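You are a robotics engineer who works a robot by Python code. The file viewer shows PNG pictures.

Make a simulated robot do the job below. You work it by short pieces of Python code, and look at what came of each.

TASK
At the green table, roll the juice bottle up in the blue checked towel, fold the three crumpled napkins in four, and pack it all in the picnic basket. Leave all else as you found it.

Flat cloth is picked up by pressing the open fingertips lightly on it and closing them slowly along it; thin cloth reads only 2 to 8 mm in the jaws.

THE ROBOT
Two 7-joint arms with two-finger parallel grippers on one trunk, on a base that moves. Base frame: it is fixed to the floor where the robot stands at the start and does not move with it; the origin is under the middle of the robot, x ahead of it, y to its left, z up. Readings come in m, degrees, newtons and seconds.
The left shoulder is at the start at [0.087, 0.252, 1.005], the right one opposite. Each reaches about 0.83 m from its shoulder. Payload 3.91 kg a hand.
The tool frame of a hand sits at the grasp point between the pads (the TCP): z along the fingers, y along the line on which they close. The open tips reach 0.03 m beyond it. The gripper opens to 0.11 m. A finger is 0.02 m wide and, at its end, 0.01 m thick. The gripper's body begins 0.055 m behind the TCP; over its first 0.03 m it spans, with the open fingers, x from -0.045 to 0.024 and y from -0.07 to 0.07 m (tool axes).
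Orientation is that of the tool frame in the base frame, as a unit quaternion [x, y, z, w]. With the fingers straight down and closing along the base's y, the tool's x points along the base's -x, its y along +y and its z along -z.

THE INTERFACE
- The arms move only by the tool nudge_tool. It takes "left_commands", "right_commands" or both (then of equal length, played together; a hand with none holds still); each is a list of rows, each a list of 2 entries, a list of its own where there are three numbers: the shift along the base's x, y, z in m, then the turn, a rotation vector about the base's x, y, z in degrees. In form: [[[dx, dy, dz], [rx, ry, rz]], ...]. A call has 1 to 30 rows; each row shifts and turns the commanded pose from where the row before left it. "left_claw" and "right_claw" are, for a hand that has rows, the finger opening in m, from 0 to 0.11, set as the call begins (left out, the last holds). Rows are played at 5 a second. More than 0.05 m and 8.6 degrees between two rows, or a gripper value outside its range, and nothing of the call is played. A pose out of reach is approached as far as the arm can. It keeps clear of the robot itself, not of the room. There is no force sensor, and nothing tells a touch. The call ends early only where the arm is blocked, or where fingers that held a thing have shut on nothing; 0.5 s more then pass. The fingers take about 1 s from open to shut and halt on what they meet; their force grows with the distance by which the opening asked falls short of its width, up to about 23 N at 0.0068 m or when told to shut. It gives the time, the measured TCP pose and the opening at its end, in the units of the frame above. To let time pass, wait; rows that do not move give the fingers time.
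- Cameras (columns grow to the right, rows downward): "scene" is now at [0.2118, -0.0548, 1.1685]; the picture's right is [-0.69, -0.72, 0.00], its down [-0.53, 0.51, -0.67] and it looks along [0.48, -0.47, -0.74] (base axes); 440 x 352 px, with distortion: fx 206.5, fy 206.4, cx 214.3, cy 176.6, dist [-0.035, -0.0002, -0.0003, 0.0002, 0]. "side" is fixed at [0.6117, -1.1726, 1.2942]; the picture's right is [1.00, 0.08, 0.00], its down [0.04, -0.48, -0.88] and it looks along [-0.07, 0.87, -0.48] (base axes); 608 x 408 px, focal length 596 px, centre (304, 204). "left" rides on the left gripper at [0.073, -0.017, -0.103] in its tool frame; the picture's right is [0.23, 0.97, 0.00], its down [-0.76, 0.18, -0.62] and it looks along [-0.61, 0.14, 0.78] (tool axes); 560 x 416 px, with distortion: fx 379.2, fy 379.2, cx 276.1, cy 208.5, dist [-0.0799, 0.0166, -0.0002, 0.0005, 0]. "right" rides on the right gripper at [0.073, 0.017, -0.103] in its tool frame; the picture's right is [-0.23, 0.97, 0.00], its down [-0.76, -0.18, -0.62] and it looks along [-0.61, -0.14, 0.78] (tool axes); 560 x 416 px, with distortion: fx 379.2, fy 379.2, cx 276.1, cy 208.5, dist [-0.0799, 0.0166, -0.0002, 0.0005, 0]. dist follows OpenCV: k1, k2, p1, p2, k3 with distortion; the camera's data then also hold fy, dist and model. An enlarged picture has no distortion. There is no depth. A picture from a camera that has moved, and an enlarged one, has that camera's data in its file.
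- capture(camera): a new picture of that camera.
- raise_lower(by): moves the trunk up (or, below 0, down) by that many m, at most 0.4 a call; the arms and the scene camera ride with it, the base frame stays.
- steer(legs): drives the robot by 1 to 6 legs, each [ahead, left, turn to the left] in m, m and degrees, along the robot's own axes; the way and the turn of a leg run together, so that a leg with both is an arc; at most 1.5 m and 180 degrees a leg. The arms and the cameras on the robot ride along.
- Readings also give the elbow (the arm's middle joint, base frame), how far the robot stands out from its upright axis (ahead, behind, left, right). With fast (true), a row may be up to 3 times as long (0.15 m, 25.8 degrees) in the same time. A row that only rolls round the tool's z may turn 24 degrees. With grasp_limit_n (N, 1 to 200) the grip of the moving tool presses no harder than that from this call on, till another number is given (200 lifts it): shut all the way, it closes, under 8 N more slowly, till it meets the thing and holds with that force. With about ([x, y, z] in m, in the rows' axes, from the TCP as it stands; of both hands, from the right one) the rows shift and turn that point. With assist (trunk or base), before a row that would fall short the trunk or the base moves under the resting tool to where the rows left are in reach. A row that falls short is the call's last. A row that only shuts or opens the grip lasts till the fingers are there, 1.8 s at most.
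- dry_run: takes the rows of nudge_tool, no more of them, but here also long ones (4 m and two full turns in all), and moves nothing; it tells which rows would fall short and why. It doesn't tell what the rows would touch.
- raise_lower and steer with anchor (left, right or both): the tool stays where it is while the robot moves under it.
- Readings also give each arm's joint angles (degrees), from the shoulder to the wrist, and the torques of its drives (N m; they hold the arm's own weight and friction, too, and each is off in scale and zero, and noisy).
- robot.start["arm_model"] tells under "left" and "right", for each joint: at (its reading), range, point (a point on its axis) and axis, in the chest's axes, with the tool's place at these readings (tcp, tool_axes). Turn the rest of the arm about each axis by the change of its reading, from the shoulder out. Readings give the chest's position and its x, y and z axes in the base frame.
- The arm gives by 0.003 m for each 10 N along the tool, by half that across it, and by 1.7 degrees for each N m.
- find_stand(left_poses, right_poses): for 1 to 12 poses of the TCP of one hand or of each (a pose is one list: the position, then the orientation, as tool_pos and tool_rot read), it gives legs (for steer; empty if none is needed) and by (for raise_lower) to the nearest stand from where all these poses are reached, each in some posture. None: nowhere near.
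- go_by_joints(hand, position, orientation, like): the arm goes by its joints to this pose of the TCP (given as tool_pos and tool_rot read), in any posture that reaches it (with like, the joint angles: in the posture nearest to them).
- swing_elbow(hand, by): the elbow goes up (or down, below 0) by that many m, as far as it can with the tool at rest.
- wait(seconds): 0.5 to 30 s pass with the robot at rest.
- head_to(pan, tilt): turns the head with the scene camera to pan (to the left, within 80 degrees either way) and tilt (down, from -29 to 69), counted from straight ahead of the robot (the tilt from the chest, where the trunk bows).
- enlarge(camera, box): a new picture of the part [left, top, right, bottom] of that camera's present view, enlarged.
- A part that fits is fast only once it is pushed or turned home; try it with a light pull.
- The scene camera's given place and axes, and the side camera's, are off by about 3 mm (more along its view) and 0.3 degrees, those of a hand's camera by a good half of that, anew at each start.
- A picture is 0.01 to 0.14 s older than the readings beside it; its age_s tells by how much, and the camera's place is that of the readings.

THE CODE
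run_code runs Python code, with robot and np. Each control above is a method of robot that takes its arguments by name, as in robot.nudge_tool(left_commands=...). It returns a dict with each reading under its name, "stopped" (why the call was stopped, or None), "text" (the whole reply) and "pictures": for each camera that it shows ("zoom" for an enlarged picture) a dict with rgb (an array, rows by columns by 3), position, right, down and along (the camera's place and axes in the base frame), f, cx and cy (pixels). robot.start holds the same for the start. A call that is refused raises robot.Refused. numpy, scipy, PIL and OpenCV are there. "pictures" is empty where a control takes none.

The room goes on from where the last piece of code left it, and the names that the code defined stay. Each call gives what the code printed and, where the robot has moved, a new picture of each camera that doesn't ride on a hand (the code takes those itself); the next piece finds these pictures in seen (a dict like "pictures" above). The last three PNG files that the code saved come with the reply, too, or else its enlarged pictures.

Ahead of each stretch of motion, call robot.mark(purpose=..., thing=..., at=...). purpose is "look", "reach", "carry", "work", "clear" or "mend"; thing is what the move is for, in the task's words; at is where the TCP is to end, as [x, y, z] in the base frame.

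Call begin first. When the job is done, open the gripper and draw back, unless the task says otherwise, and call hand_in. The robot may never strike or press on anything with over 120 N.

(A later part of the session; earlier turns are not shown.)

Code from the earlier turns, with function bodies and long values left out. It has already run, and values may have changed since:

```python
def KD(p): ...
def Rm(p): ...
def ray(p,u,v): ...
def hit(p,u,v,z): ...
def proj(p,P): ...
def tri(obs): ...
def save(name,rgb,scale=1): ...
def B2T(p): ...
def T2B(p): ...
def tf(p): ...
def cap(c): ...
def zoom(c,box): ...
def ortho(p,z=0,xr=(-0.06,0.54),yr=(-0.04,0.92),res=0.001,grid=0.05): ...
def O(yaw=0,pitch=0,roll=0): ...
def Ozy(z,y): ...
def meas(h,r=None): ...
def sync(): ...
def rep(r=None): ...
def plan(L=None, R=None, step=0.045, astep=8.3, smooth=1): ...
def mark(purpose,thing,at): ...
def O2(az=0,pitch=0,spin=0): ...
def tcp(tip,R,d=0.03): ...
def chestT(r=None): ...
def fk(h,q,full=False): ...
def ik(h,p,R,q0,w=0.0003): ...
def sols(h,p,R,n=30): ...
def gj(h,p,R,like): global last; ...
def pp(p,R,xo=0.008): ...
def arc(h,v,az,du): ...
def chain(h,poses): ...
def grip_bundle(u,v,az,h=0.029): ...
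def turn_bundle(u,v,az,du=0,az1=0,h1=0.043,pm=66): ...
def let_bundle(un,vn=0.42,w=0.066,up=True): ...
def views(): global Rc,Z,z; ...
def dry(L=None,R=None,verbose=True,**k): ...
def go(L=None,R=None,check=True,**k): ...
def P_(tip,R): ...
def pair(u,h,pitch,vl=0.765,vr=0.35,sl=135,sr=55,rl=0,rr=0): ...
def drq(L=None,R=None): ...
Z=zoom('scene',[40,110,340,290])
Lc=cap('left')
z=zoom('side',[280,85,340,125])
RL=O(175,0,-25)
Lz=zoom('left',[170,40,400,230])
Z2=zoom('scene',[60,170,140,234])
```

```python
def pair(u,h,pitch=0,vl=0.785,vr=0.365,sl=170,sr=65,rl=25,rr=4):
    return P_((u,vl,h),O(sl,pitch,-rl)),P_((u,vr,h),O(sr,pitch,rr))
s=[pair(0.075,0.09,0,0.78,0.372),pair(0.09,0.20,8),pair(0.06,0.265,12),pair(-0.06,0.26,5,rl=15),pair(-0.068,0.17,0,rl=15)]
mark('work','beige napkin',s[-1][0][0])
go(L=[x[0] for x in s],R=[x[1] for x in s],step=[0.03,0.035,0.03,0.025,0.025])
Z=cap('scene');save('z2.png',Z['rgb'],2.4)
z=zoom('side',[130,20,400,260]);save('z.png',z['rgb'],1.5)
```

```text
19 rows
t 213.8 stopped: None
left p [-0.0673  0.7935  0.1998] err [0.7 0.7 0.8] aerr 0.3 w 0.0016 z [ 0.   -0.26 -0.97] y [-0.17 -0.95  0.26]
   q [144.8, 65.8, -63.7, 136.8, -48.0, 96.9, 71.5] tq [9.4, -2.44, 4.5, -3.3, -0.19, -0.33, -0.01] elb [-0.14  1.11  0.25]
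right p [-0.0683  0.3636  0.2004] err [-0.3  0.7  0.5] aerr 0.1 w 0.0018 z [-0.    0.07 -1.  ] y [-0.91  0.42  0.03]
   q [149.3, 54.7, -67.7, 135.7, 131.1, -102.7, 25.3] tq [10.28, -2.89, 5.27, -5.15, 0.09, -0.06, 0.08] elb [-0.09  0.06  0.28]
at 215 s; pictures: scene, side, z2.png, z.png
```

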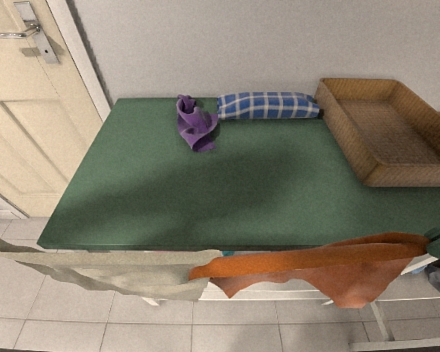

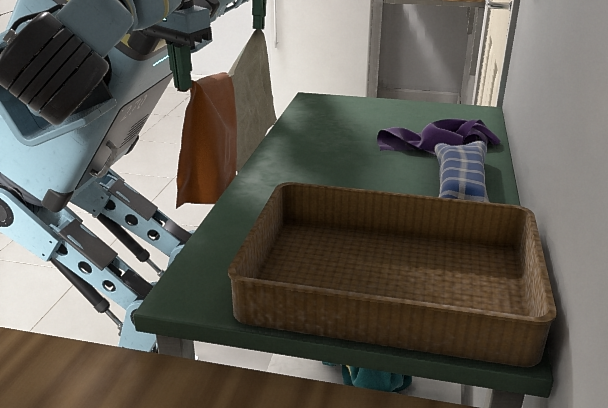

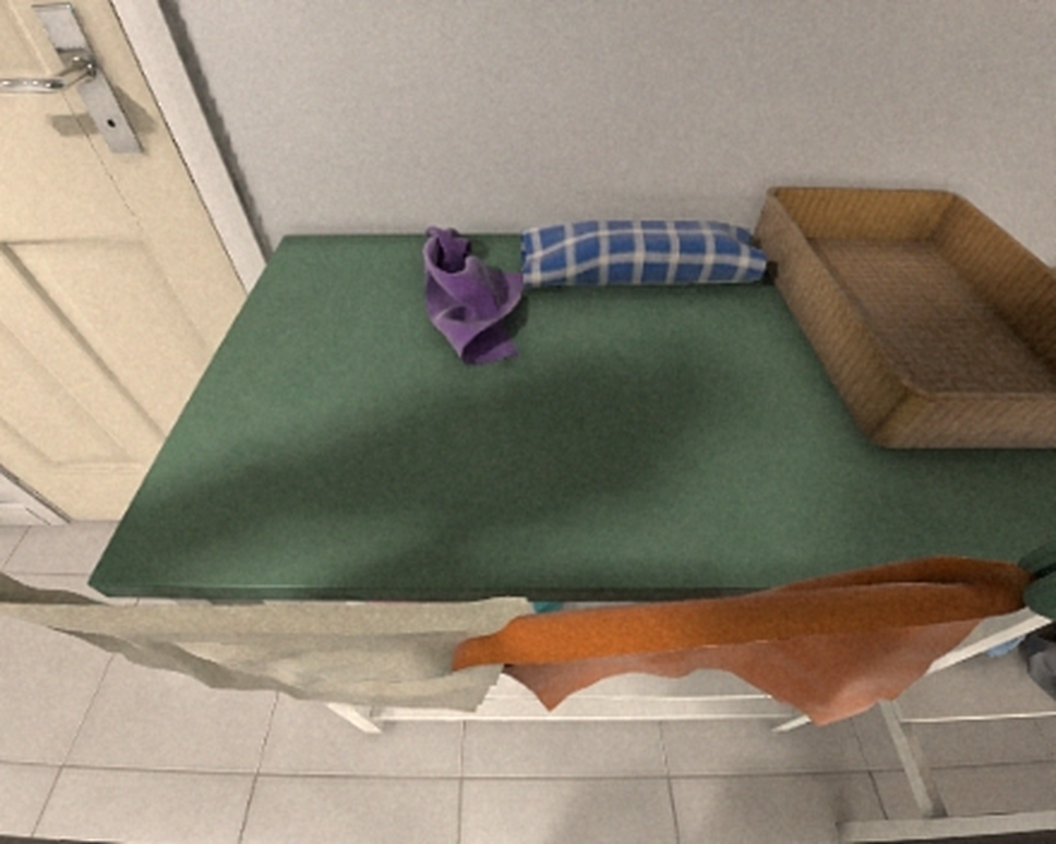

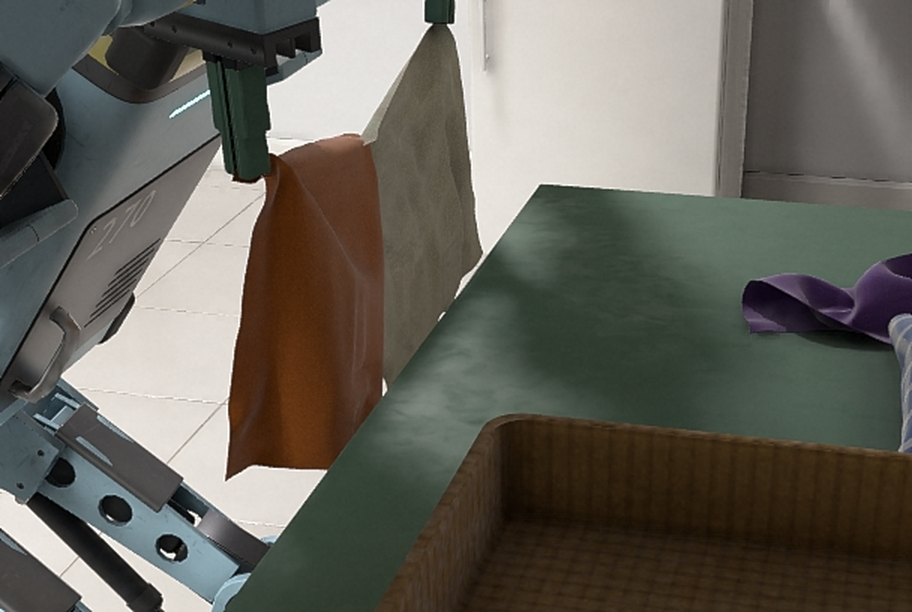

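```python
k=dict(vl=0.795,vr=0.359)
s=[pair(-0.058,0.125,0,rl=15,**k),pair(0.0,0.085,2,rl=20,**k),pair(0.12,0.07,4,**k),pair(0.222,0.075,6,**k)]
mark('work','beige napkin',s[-1][0][0])
go(L=[x[0] for x in s],R=[x[1] for x in s],step=0.022)
Z=zoom('scene',[70,90,370,270]);save('z2.png',Z['rgb'],2.4)
z=zoom('side',[220,60,440,207]);save('z.png',z['rgb'],1.5)
save('o.png',ortho(Z,z=0.002,xr=(-0.04,0.32),yr=(0.28,0.9),res=0.0006))
```

```text
18 rows
t 219.3 stopped: None
left p [0.2199 0.8078 0.1016] err [ 1.   0.2 -0.4] aerr 0.1 w 0.0016 z [ 0.1  -0.42 -0.9 ] y [-0.17 -0.9   0.4 ]
   q [126.2, 50.0, -76.1, 90.2, -74.6, 83.4, 32.7] tq [17.76, 2.24, 8.15, 0.88, -0.45, -0.23, 0.11] elb [-0.05  1.06  0.2 ]
right p [0.2181 0.3576 0.1038] err [-0.7  0.7 -1. ] aerr 0.6 w 0.0018 z [ 0.1   0.07 -0.99] y [-0.91  0.42 -0.06]
   q [132.2, 39.8, -81.5, 90.6, 93.4, -95.8, -13.8] tq [18.08, 1.63, 8.24, -1.95, -0.5, -0.43, 0.09] elb [-0.01  0.13  0.22]
at 219 s; pictures: scene, side, z2.png, z.png, o.png
```

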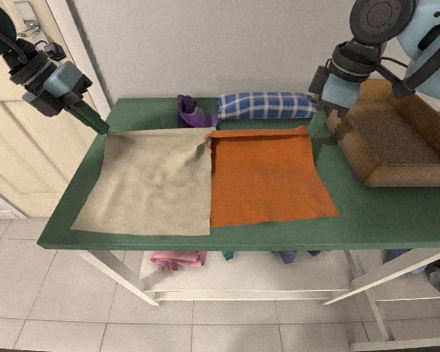

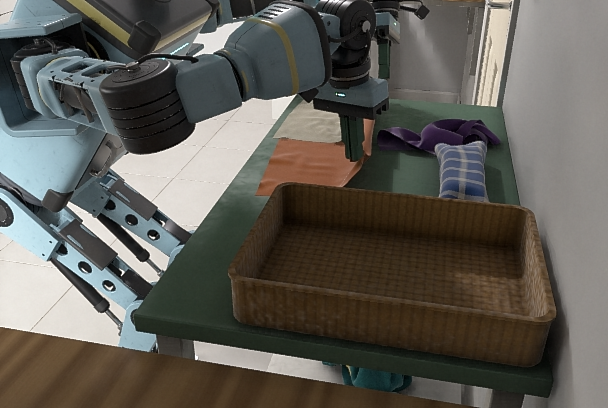

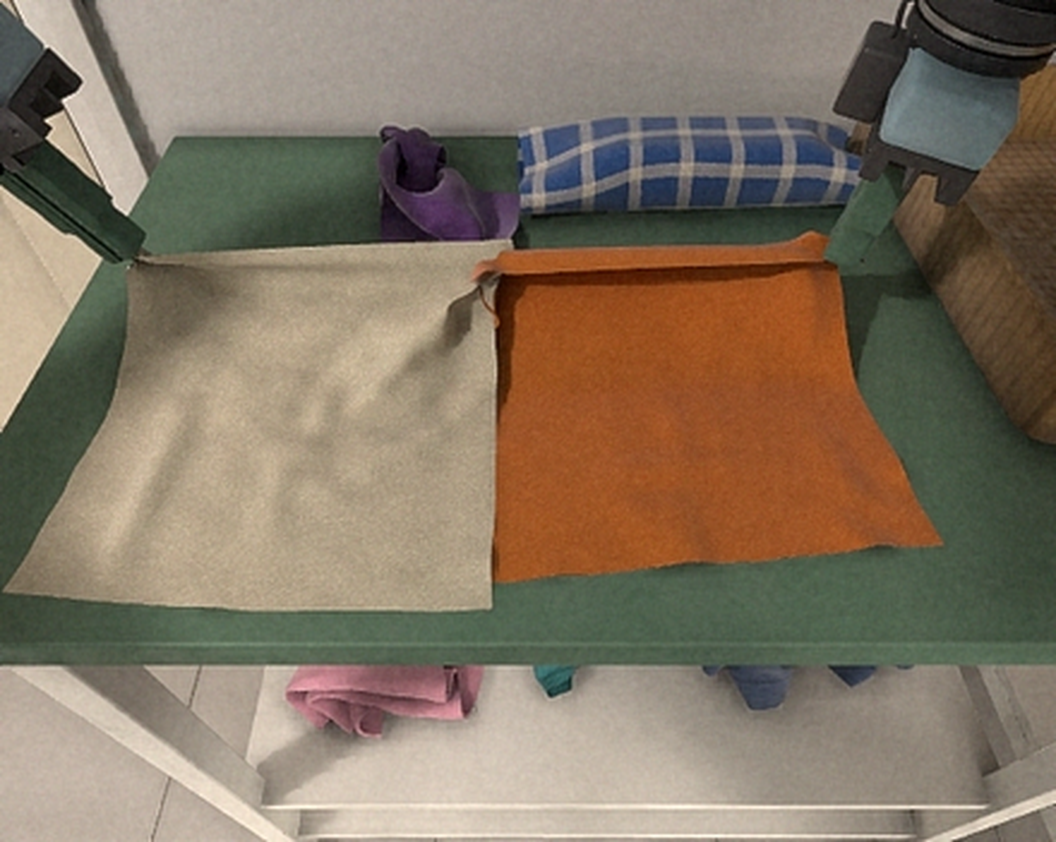

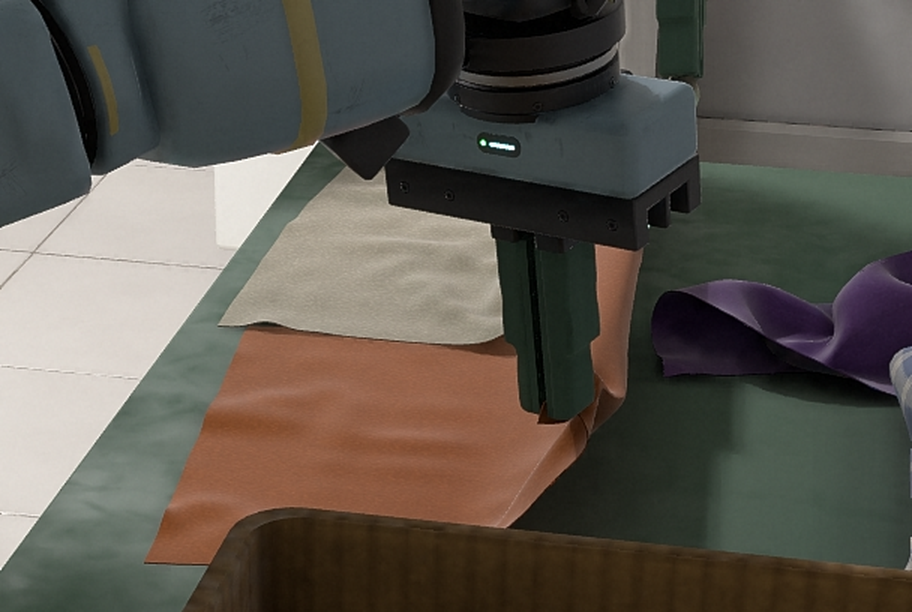

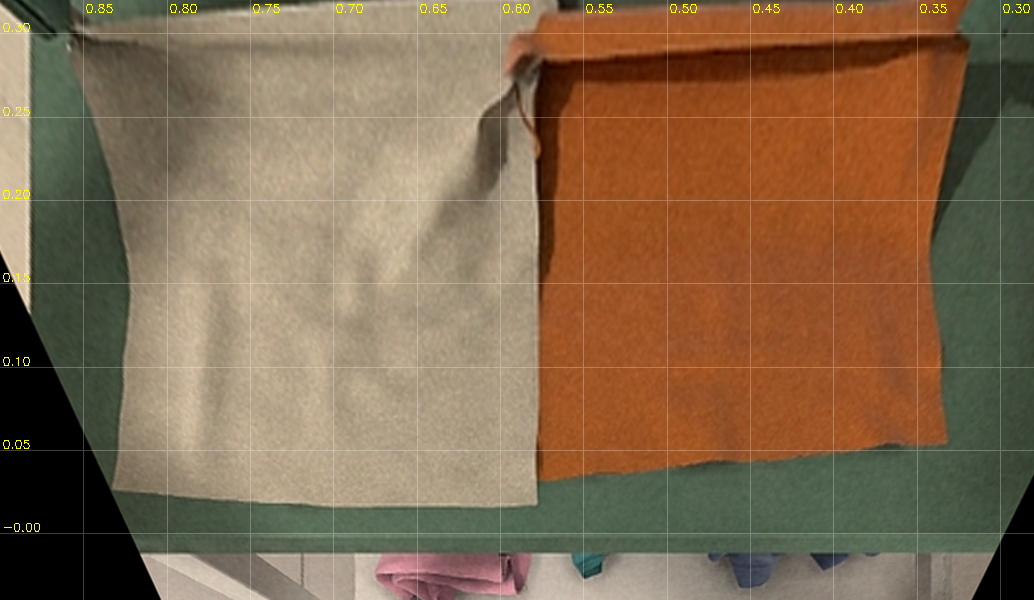

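```python
def two(pl,pr,rl=25,sl=170,sr=60,rr=4,pi=0): return P_(pl,O(sl,pi,-rl)),P_(pr,O(sr,pi,rr))
s=[two((0.165,0.796,0.092),(0.175,0.360,0.092),pi=3),two((0.09,0.798,0.07),(0.105,0.362,0.07),rl=32,sr=55),two((0.048,0.80,0.035),(0.068,0.364,0.035),rl=40,sr=50),two((0.036,0.80,0.018),(0.058,0.364,0.014),rl=42,sr=48,rr=8)]
mark('work','orange napkin',s[-1][1][0])
go(L=[x[0] for x in s],R=[x[1] for x in s],step=[0.02,0.02,0.015,0.01])
Z=zoom('scene',[60,140,360,270]);save('z2.png',Z['rgb'],2.4)
z=zoom('side',[220,80,400,200]);save('z.png',z['rgb'],1.5)
save('o.png',ortho(Z,z=0.006,xr=(-0.04,0.24),yr=(0.28,0.9),res=0.0006))
```

```text
14 rows
t 222.5 stopped: None
left p [0.037  0.8199 0.0407] err [ 1.  -0.2  0.4] aerr 0.4 w 0.0016 z [ 0.01 -0.67 -0.74] y [-0.17 -0.73  0.66]
   q [110.4, 80.8, -74.5, 126.7, -60.0, 62.8, 28.3] tq [9.47, 5.42, 7.57, 0.32, -0.04, -0.23, 0.1] elb [-0.2   1.14  0.17]
right p [0.0563 0.3608 0.0436] err [-1.7  0.9 -0.1] aerr 0.5 w 0.0018 z [ 0.01  0.14 -0.99] y [-0.75  0.66  0.09]
   q [126.4, 56.4, -82.0, 126.8, 97.9, -89.1, 22.6] tq [12.44, 1.52, 7.28, -1.52, -0.21, -0.66, 0.14] elb [-0.07  0.06  0.19]
at 223 s; pictures: scene, side, z2.png, z.png, o.png
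```

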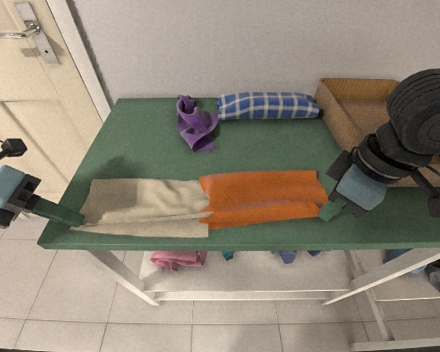

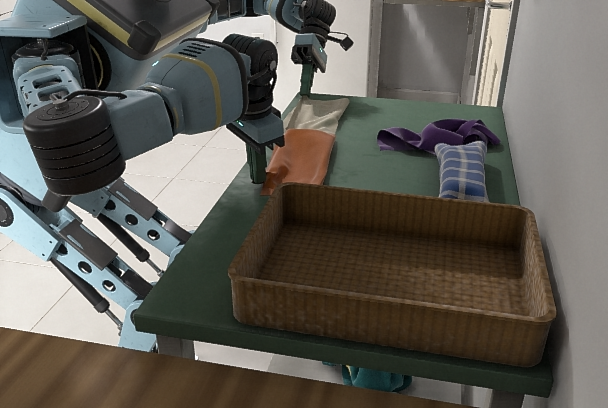

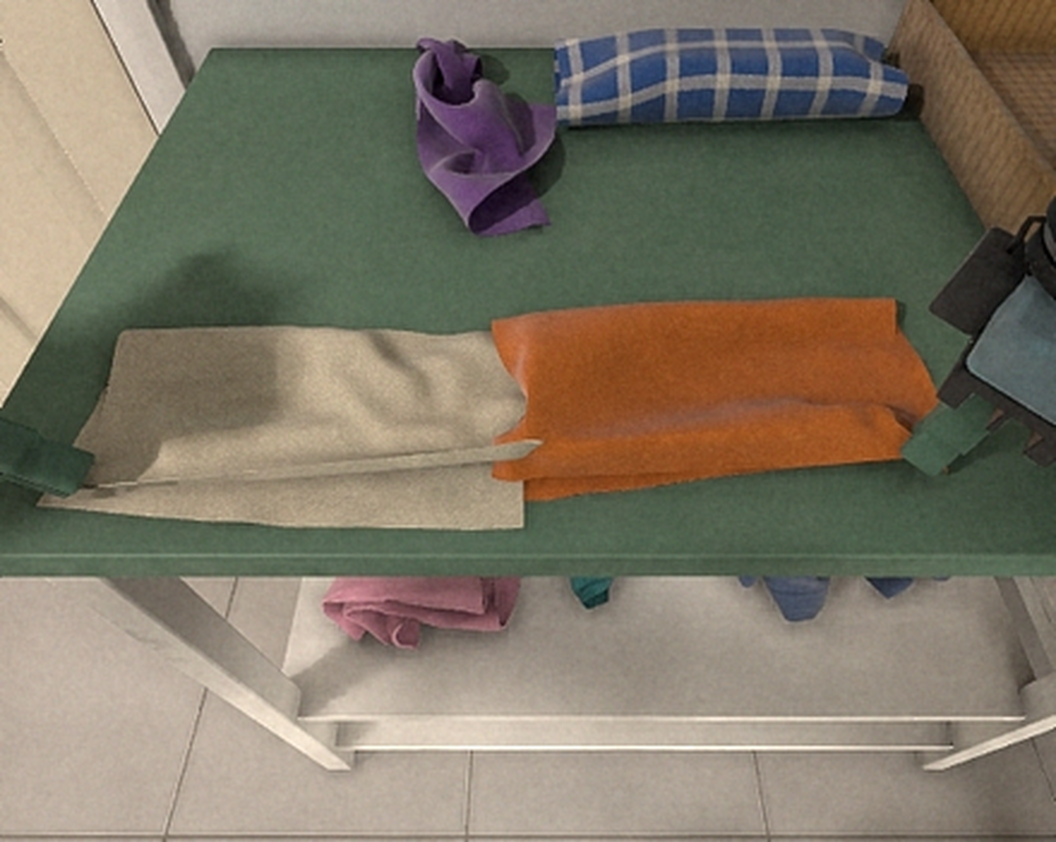

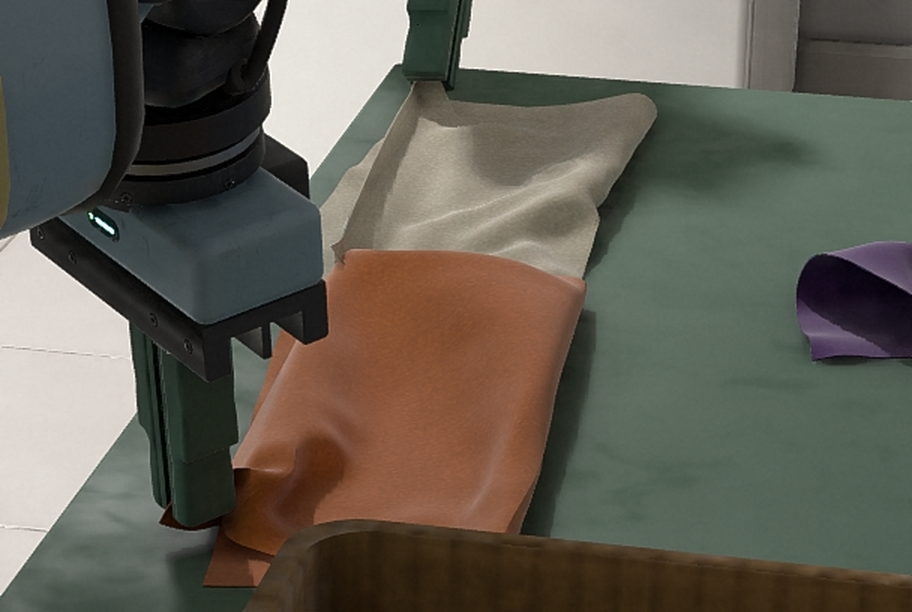

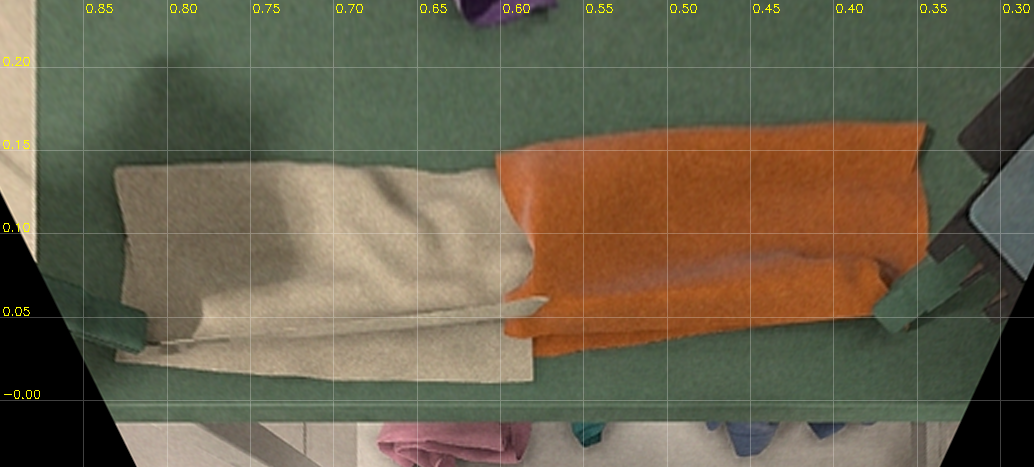

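```python
s=[two((0.024,0.801,0.016),(0.047,0.362,0.008),rl=45,sr=48,rr=8)]
go(L=[x[0] for x in s],R=[x[1] for x in s],step=0.006,quiet=True)
mark('clear','orange napkin',tcp((0.07,0.35,0.08),O(80,0,8)))
go(L=[None,P_((0.024,0.812,0.026),O(170,0,-45)),P_((0.026,0.835,0.05),O(170,0,-42)),P_((0.07,0.835,0.09),O(170,0,-20))],
   R=[None,P_((0.046,0.361,0.02),O(48,0,8)),P_((0.046,0.355,0.05),O(55,0,8)),P_((0.09,0.345,0.09),O(80,0,5))],lc=0.018,rc=0.03,step=[0.02,0.012,0.02,0.03])
Z=zoom('scene',[60,140,360,270]);save('z2.png',Z['rgb'],2.4)
z=zoom('side',[220,80,400,200]);save('z.png',z['rgb'],1.5)
save('o.png',ortho(Z,z=0.005,xr=(-0.04,0.24),yr=(0.28,0.9),res=0.0006))
```

```text
9 rows
t 226.0 stopped: None
left p [0.071  0.8463 0.1199] err [1.  1.  1.7] aerr 0.4 w 0.0177 z [ 0.   -0.34 -0.94] y [-0.17 -0.93  0.34]
   q [126.2, 68.4, -69.7, 118.2, -67.3, 92.0, 44.0] tq [11.8, 0.59, 7.69, 0.32, -0.08, -0.56, 0.11] elb [-0.13  1.12  0.2 ]
right p [0.0889 0.3423 0.1206] err [-1.1 -0.1  0.7] aerr 0.3 w 0.0299 z [ 0.    0.09 -1.  ] y [-0.99  0.17  0.01]
   q [133.0, 52.9, -76.3, 116.0, 105.0, -100.8, -14.1] tq [13.18, -0.75, 7.7, -1.82, -0.03, 0.09, 0.1] elb [-0.06  0.07  0.22]
at 226 s; pictures: scene, side, z2.png, z.png, o.png
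```

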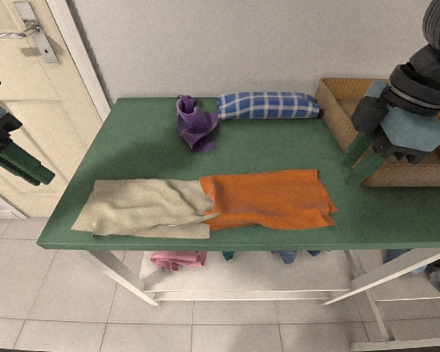

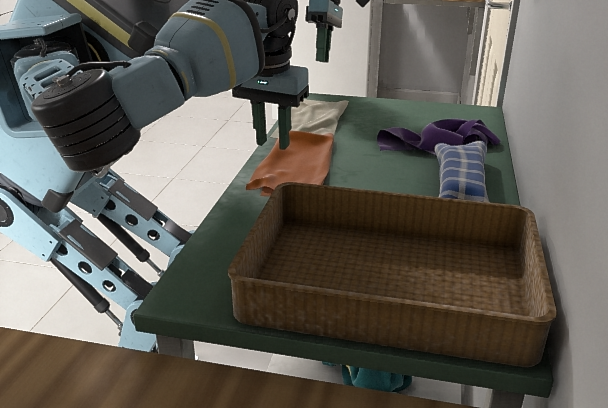

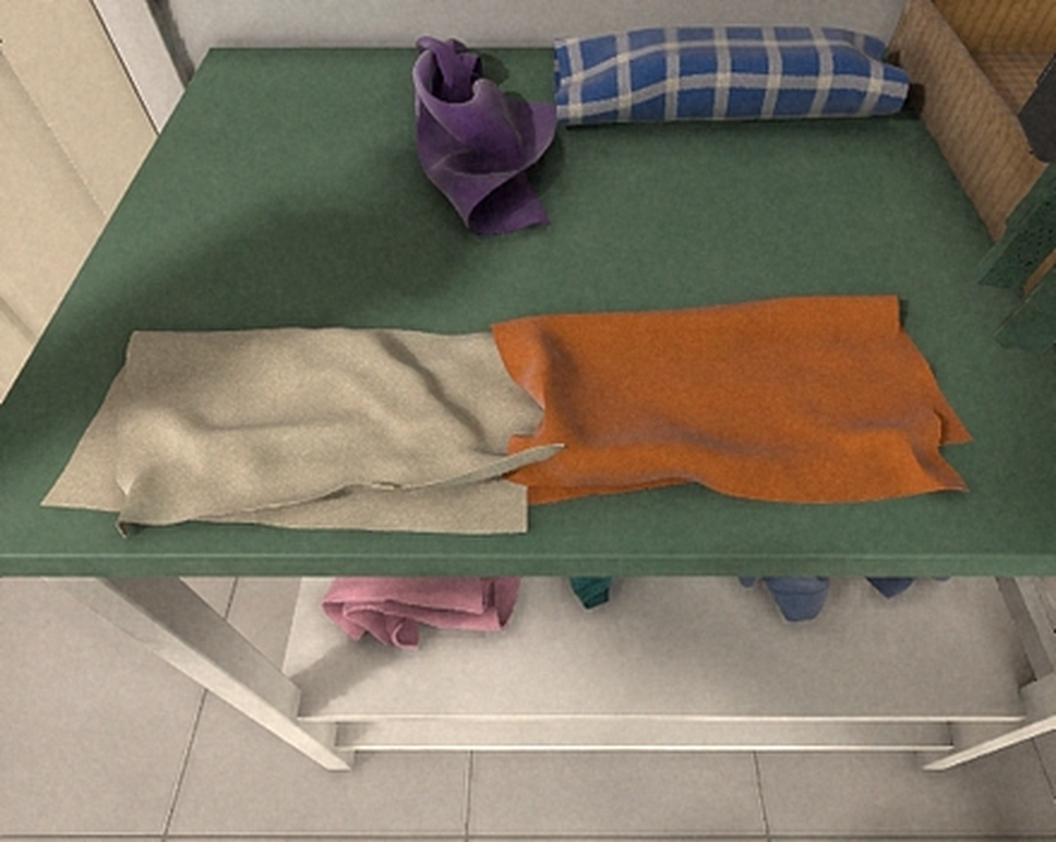

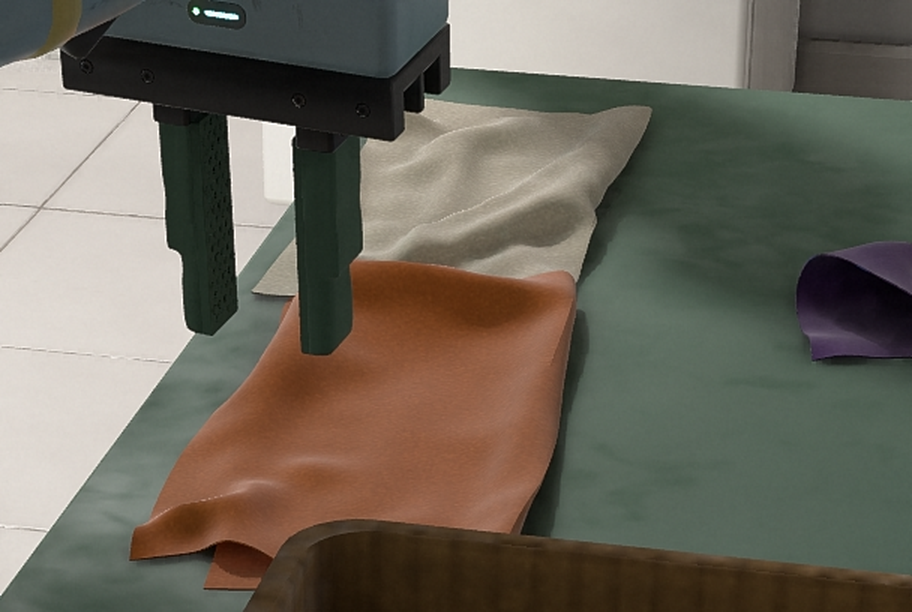

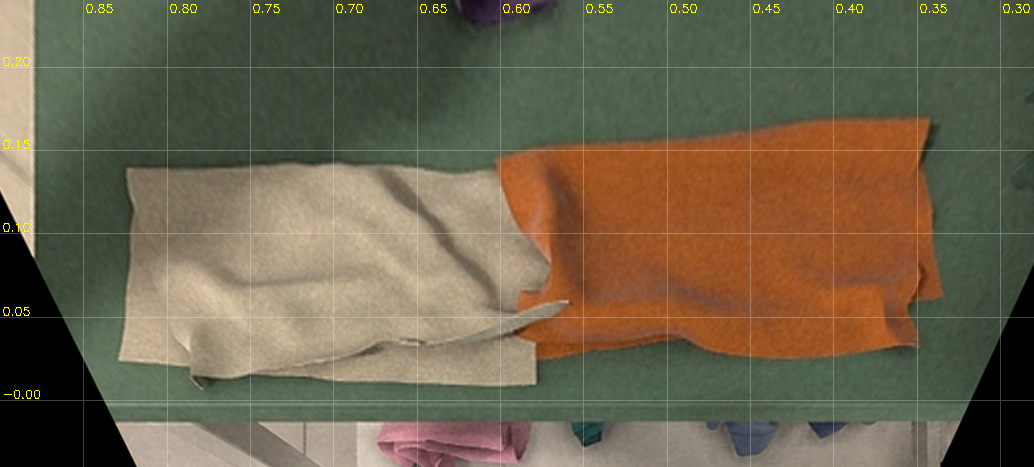

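```python
Z2=zoom('scene',[185,195,235,235]);save('z3.png',Z2['rgb'],2)
Z3=zoom('scene',[70,205,120,245]);save('z4.png',Z3['rgb'],2)
Lc=cap('left');Rc=cap('right')
save('l.png',np.hstack([Lc['rgb'],Rc['rgb']]),1.4)
```

```text
at 226 s; pictures: z3.png, z4.png, l.png
```

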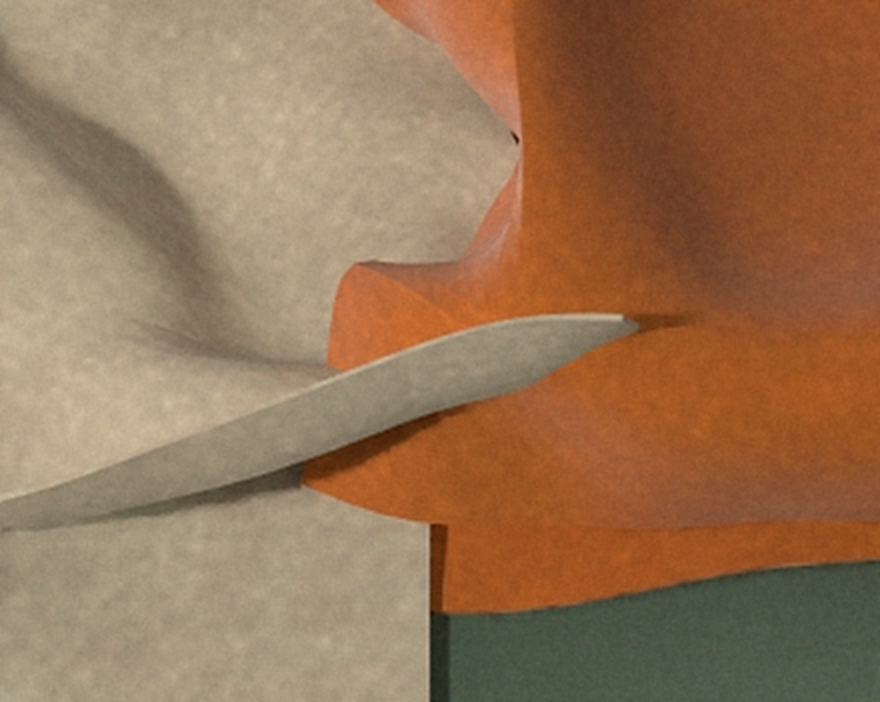

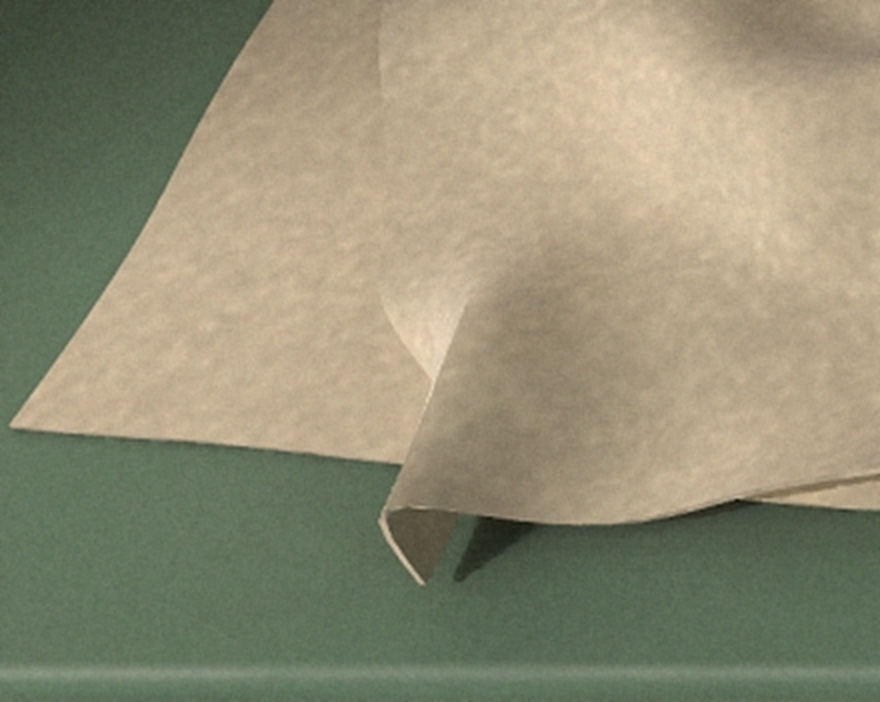

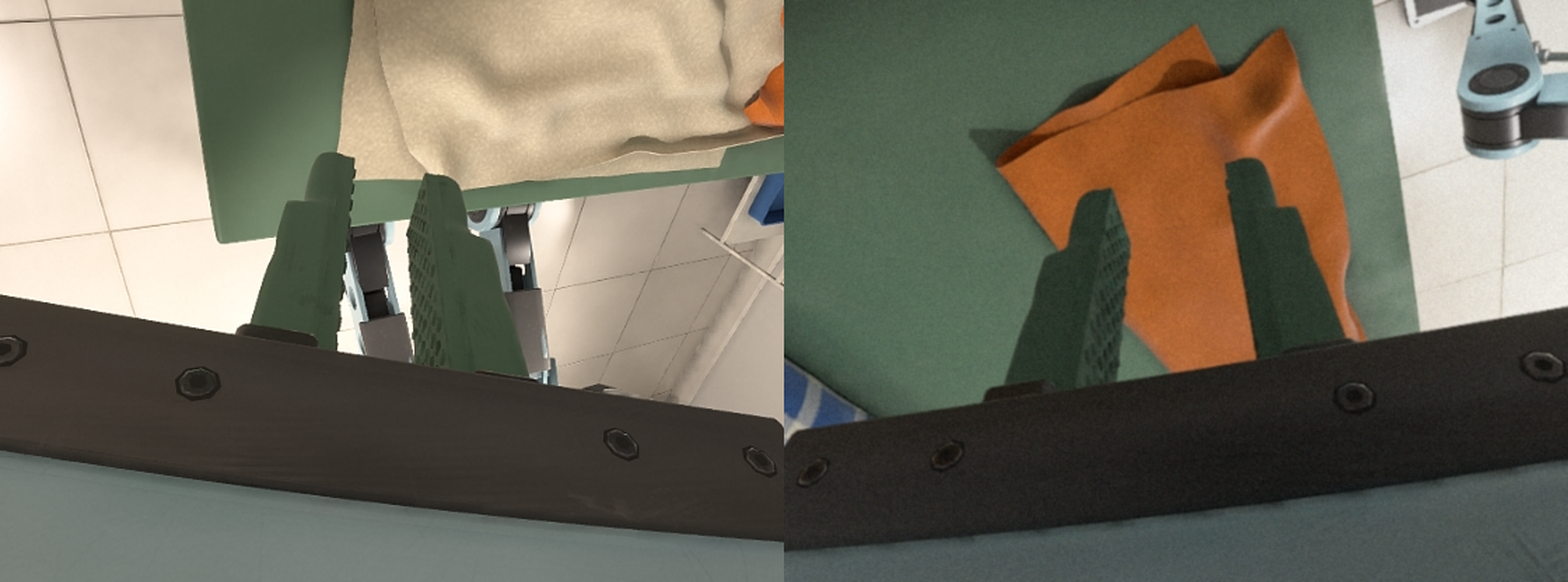

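```python
RL=O(180,0,-10);RR=O(100,-3,20)
mark('mend','beige napkin',tcp((0.016,0.775,0.005),RL))
go(L=[P_((0.04,0.80,0.07),O(176,0,-14)),P_((0.016,0.779,0.04),RL)],R=[P_((0.065,0.48,0.08),O(92,-2,14)),P_((0.046,0.572,0.045),RR)],lc=0.032,rc=0.03,step=[0.04,0.03])
Lc=cap('left');Rc=cap('right');save('l.png',Lc['rgb'],1.5);save('r.png',Rc['rgb'],1.5)
z=zoom('side',[230,85,330,152]);save('z.png',z['rgb'],1.5)
```

```text
8 rows
t 228.1 stopped: None
left p [0.0176 0.7858 0.071 ] err [1.6 1.6 1.5] aerr 0.4 w 0.0315 z [ 0.   -0.18 -0.98] y [-0.   -0.98  0.18]
   q [125.5, 61.3, -74.6, 133.8, -76.5, 91.1, 73.6] tq [11.3, 0.69, 6.87, 0.48, -0.22, -0.42, 0.1] elb [-0.1   1.1   0.19]
right p [0.0467 0.5619 0.0728] err [-0.9  0.1 -0.4] aerr 0.3 w 0.0299 z [-0.05  0.34 -0.94] y [-0.98 -0.18 -0.01]
   q [125.4, 26.5, -77.9, 116.6, 97.9, -80.7, -9.7] tq [15.11, 0.3, 8.37, -0.92, 0.07, 0.36, 0.08] elb [0.03 0.2  0.19]
at 228 s; pictures: scene, side, l.png, r.png, z.png
```

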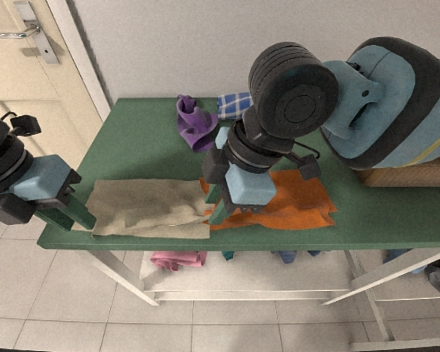

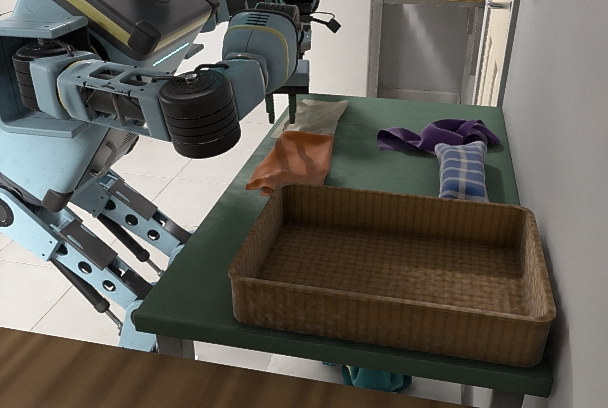

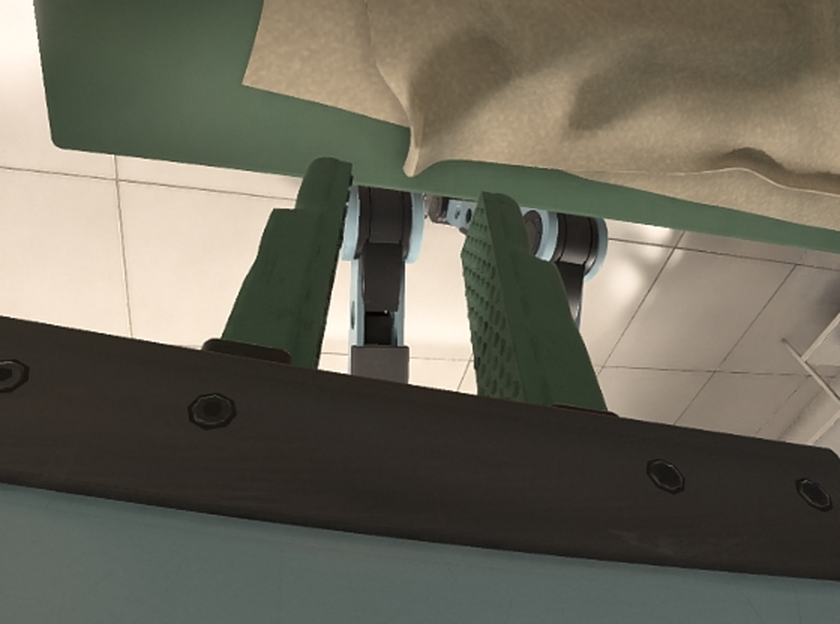

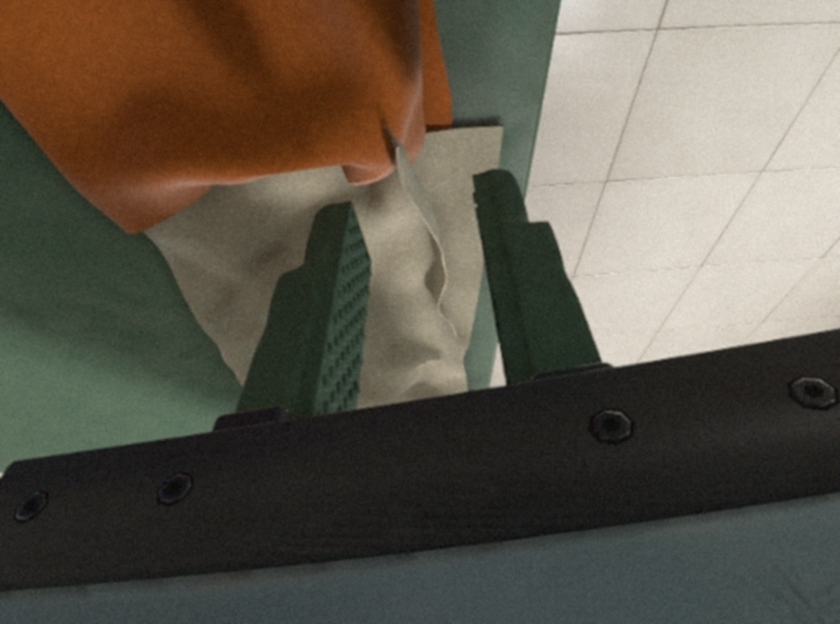

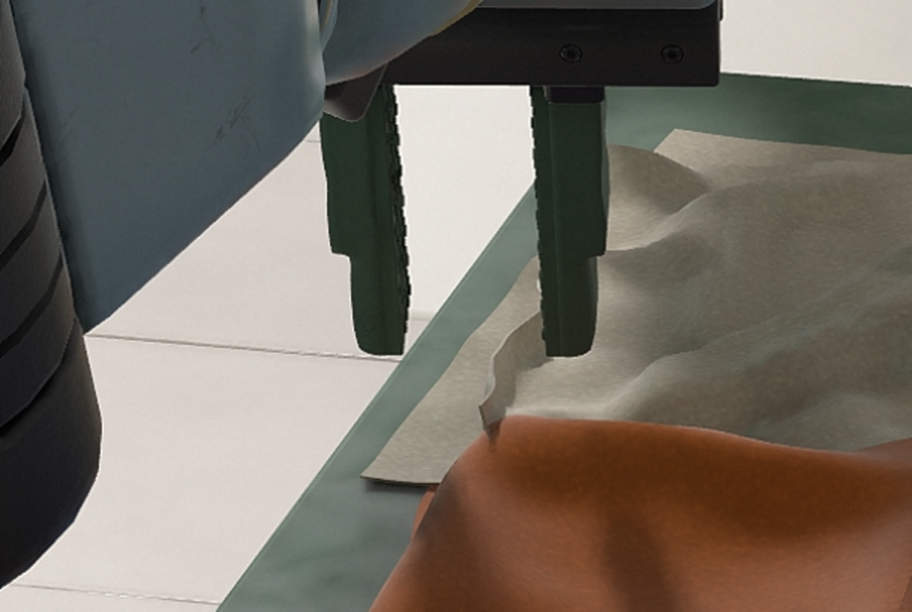

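```python
print('b0',tri([(Rc,397/1.5,146/1.5),(Z2,625/2,317/2),(z,480/1.5,405/1.5)]),tri([(Rc,397/1.5,146/1.5),(z,480/1.5,405/1.5)]))
print('Q',tri([(Lc,412/1.5,174/1.5),(Z3,388/2,512/2)]))
print('M',hit(Lc,243/1.5,85/1.5,0.002),hit(Z3,10/2,427/2,0.002),'P',hit(Rc,502/1.5,126/1.5,0.003))
print('Atip',tri([(Rc,356/1.5,185/1.5),(Z2,355/2,265/2)]))
for u,v in[(410,180),(425,215),(443,255),(440,300)]: print(hit(Rc,u/1.5,v/1.5,0.02))
```

```text
b0 (array([0.0469, 0.5591, 0.031 ]), array([0.0013, 0.0029, 0.0027])) (array([0.0487, 0.5555, 0.0344]), array([0.0009, 0.0009]))
Q (array([0.0133, 0.7778, 0.0123]), array([0.0033, 0.0033]))
M [0.0317 0.8276 0.002 ] [0.0252 0.8307 0.002 ] P [0.0148 0.578  0.003 ]
Atip (array([0.0609, 0.5869, 0.0141]), array([0.0013, 0.0013]))
[0.0449 0.5816 0.02  ]
[0.0407 0.598  0.02  ]
[0.0347 0.6202 0.02  ]
[0.0357 0.65   0.02  ]
at 228 s; pictures: none, as the robot has not moved
```

```python
RL=O(180,0,-3)
go(L=[P_((0.019,0.776,0.0055),RL)],R=[P_((0.045,0.583,0.016),RR)],step=0.012,quiet=True)
go(L=[None],R=[None],lc=0.0,rc=0.0,grasp_limit_n=12)
Lc=cap('left');Rc=cap('right');save('l.png',np.hstack([Lc['rgb'],Rc['rgb']]),1.4)
```

```text
1 rows
t 231.1 stopped: None
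left p [0.0202 0.7785 0.0366] err [1.2 0.9 1.1] aerr 0.2 w 0.0021 z [ 0.   -0.05 -1.  ] y [-0.   -1.    0.05]
   q [123.5, 55.9, -79.1, 134.0, -83.9, 94.5, 78.3] tq [12.67, 0.76, 7.18, 0.18, -0.21, -0.08, 0.11] elb [-0.07  1.08  0.18]
right p [0.046  0.573  0.0446] err [-0.6  0.2  0.4] aerr 0.5 w 0.0018 z [-0.05  0.35 -0.94] y [-0.98 -0.18 -0.02]
   q [122.5, 25.0, -80.1, 116.5, 93.8, -78.7, -9.4] tq [15.56, 0.14, 7.97, -0.74, 0.14, 0.19, 0.05] elb [0.03 0.2  0.17]
at 231 s; pictures: scene, side, l.png
```

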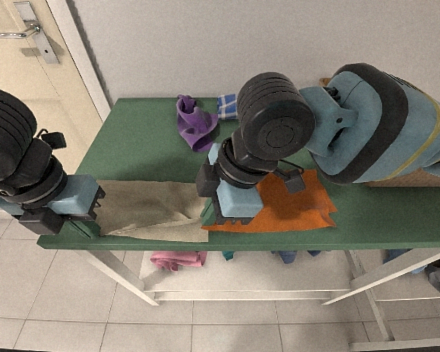

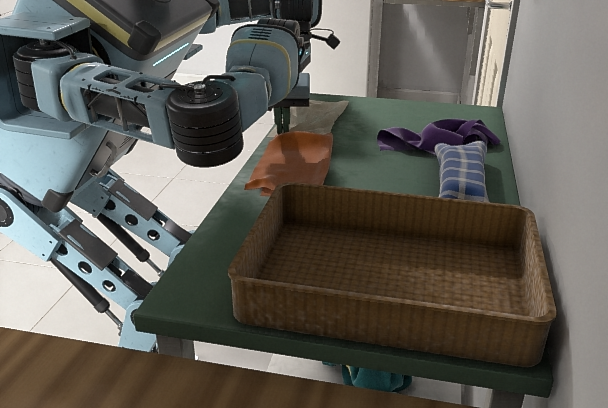

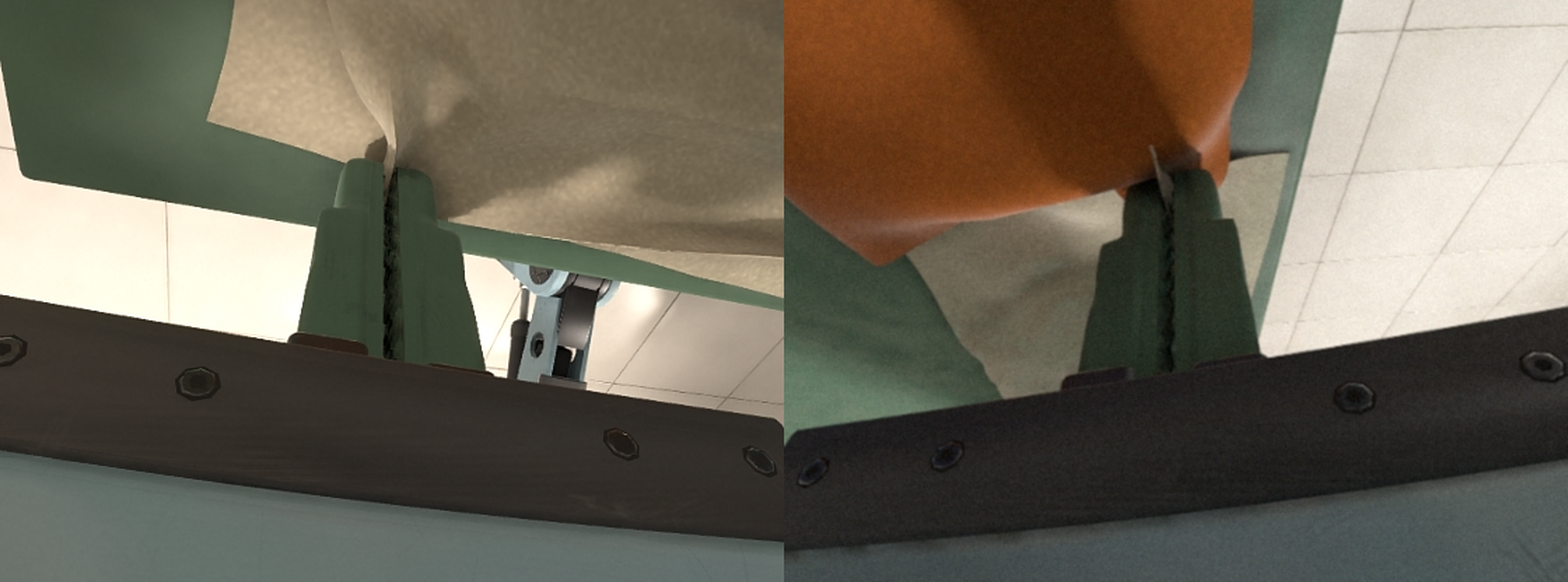

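```python
go(L=[P_((0.026,0.792,0.018),O(180,0,-10)),P_((0.036,0.81,0.011),O(180,0,-15))],R=[P_((0.036,0.589,0.024),RR),P_((0.024,0.597,0.014),RR)],step=0.008)
Z=zoom('scene',[60,140,360,270]);save('z2.png',Z['rgb'],2.4)
save('o.png',ortho(Z,z=0.005,xr=(-0.04,0.24),yr=(0.28,0.9),res=0.0006))
Lc=cap('left');Rc=cap('right');save('l.png',np.hstack([Lc['rgb'],Rc['rgb']]),1.4)
```

```text
8 rows
t 233.2 stopped: None
left p [0.0365 0.8147 0.0409] err [ 0.5 -3.   0.9] aerr 0.9 w 0.0023 z [ 0.   -0.27 -0.96] y [-0.   -0.96  0.27]
   q [118.8, 68.5, -74.6, 130.4, -78.5, 84.5, 62.0] tq [11.38, 5.8, 7.22, -2.04, -1.44, 1.53, 0.21] elb [-0.13  1.12  0.18]
right p [0.0255 0.5898 0.0427] err [-0.1  3.   0.5] aerr 1.2 w 0.0018 z [-0.04  0.36 -0.93] y [-0.98 -0.18 -0.02]
   q [122.3, 22.6, -80.3, 118.9, 91.8, -77.6, -4.5] tq [15.31, 2.46, 6.82, 0.15, 0.58, -1.97, 0.08] elb [0.04 0.22 0.17]
at 233 s; pictures: scene, side, z2.png, o.png, l.png
```

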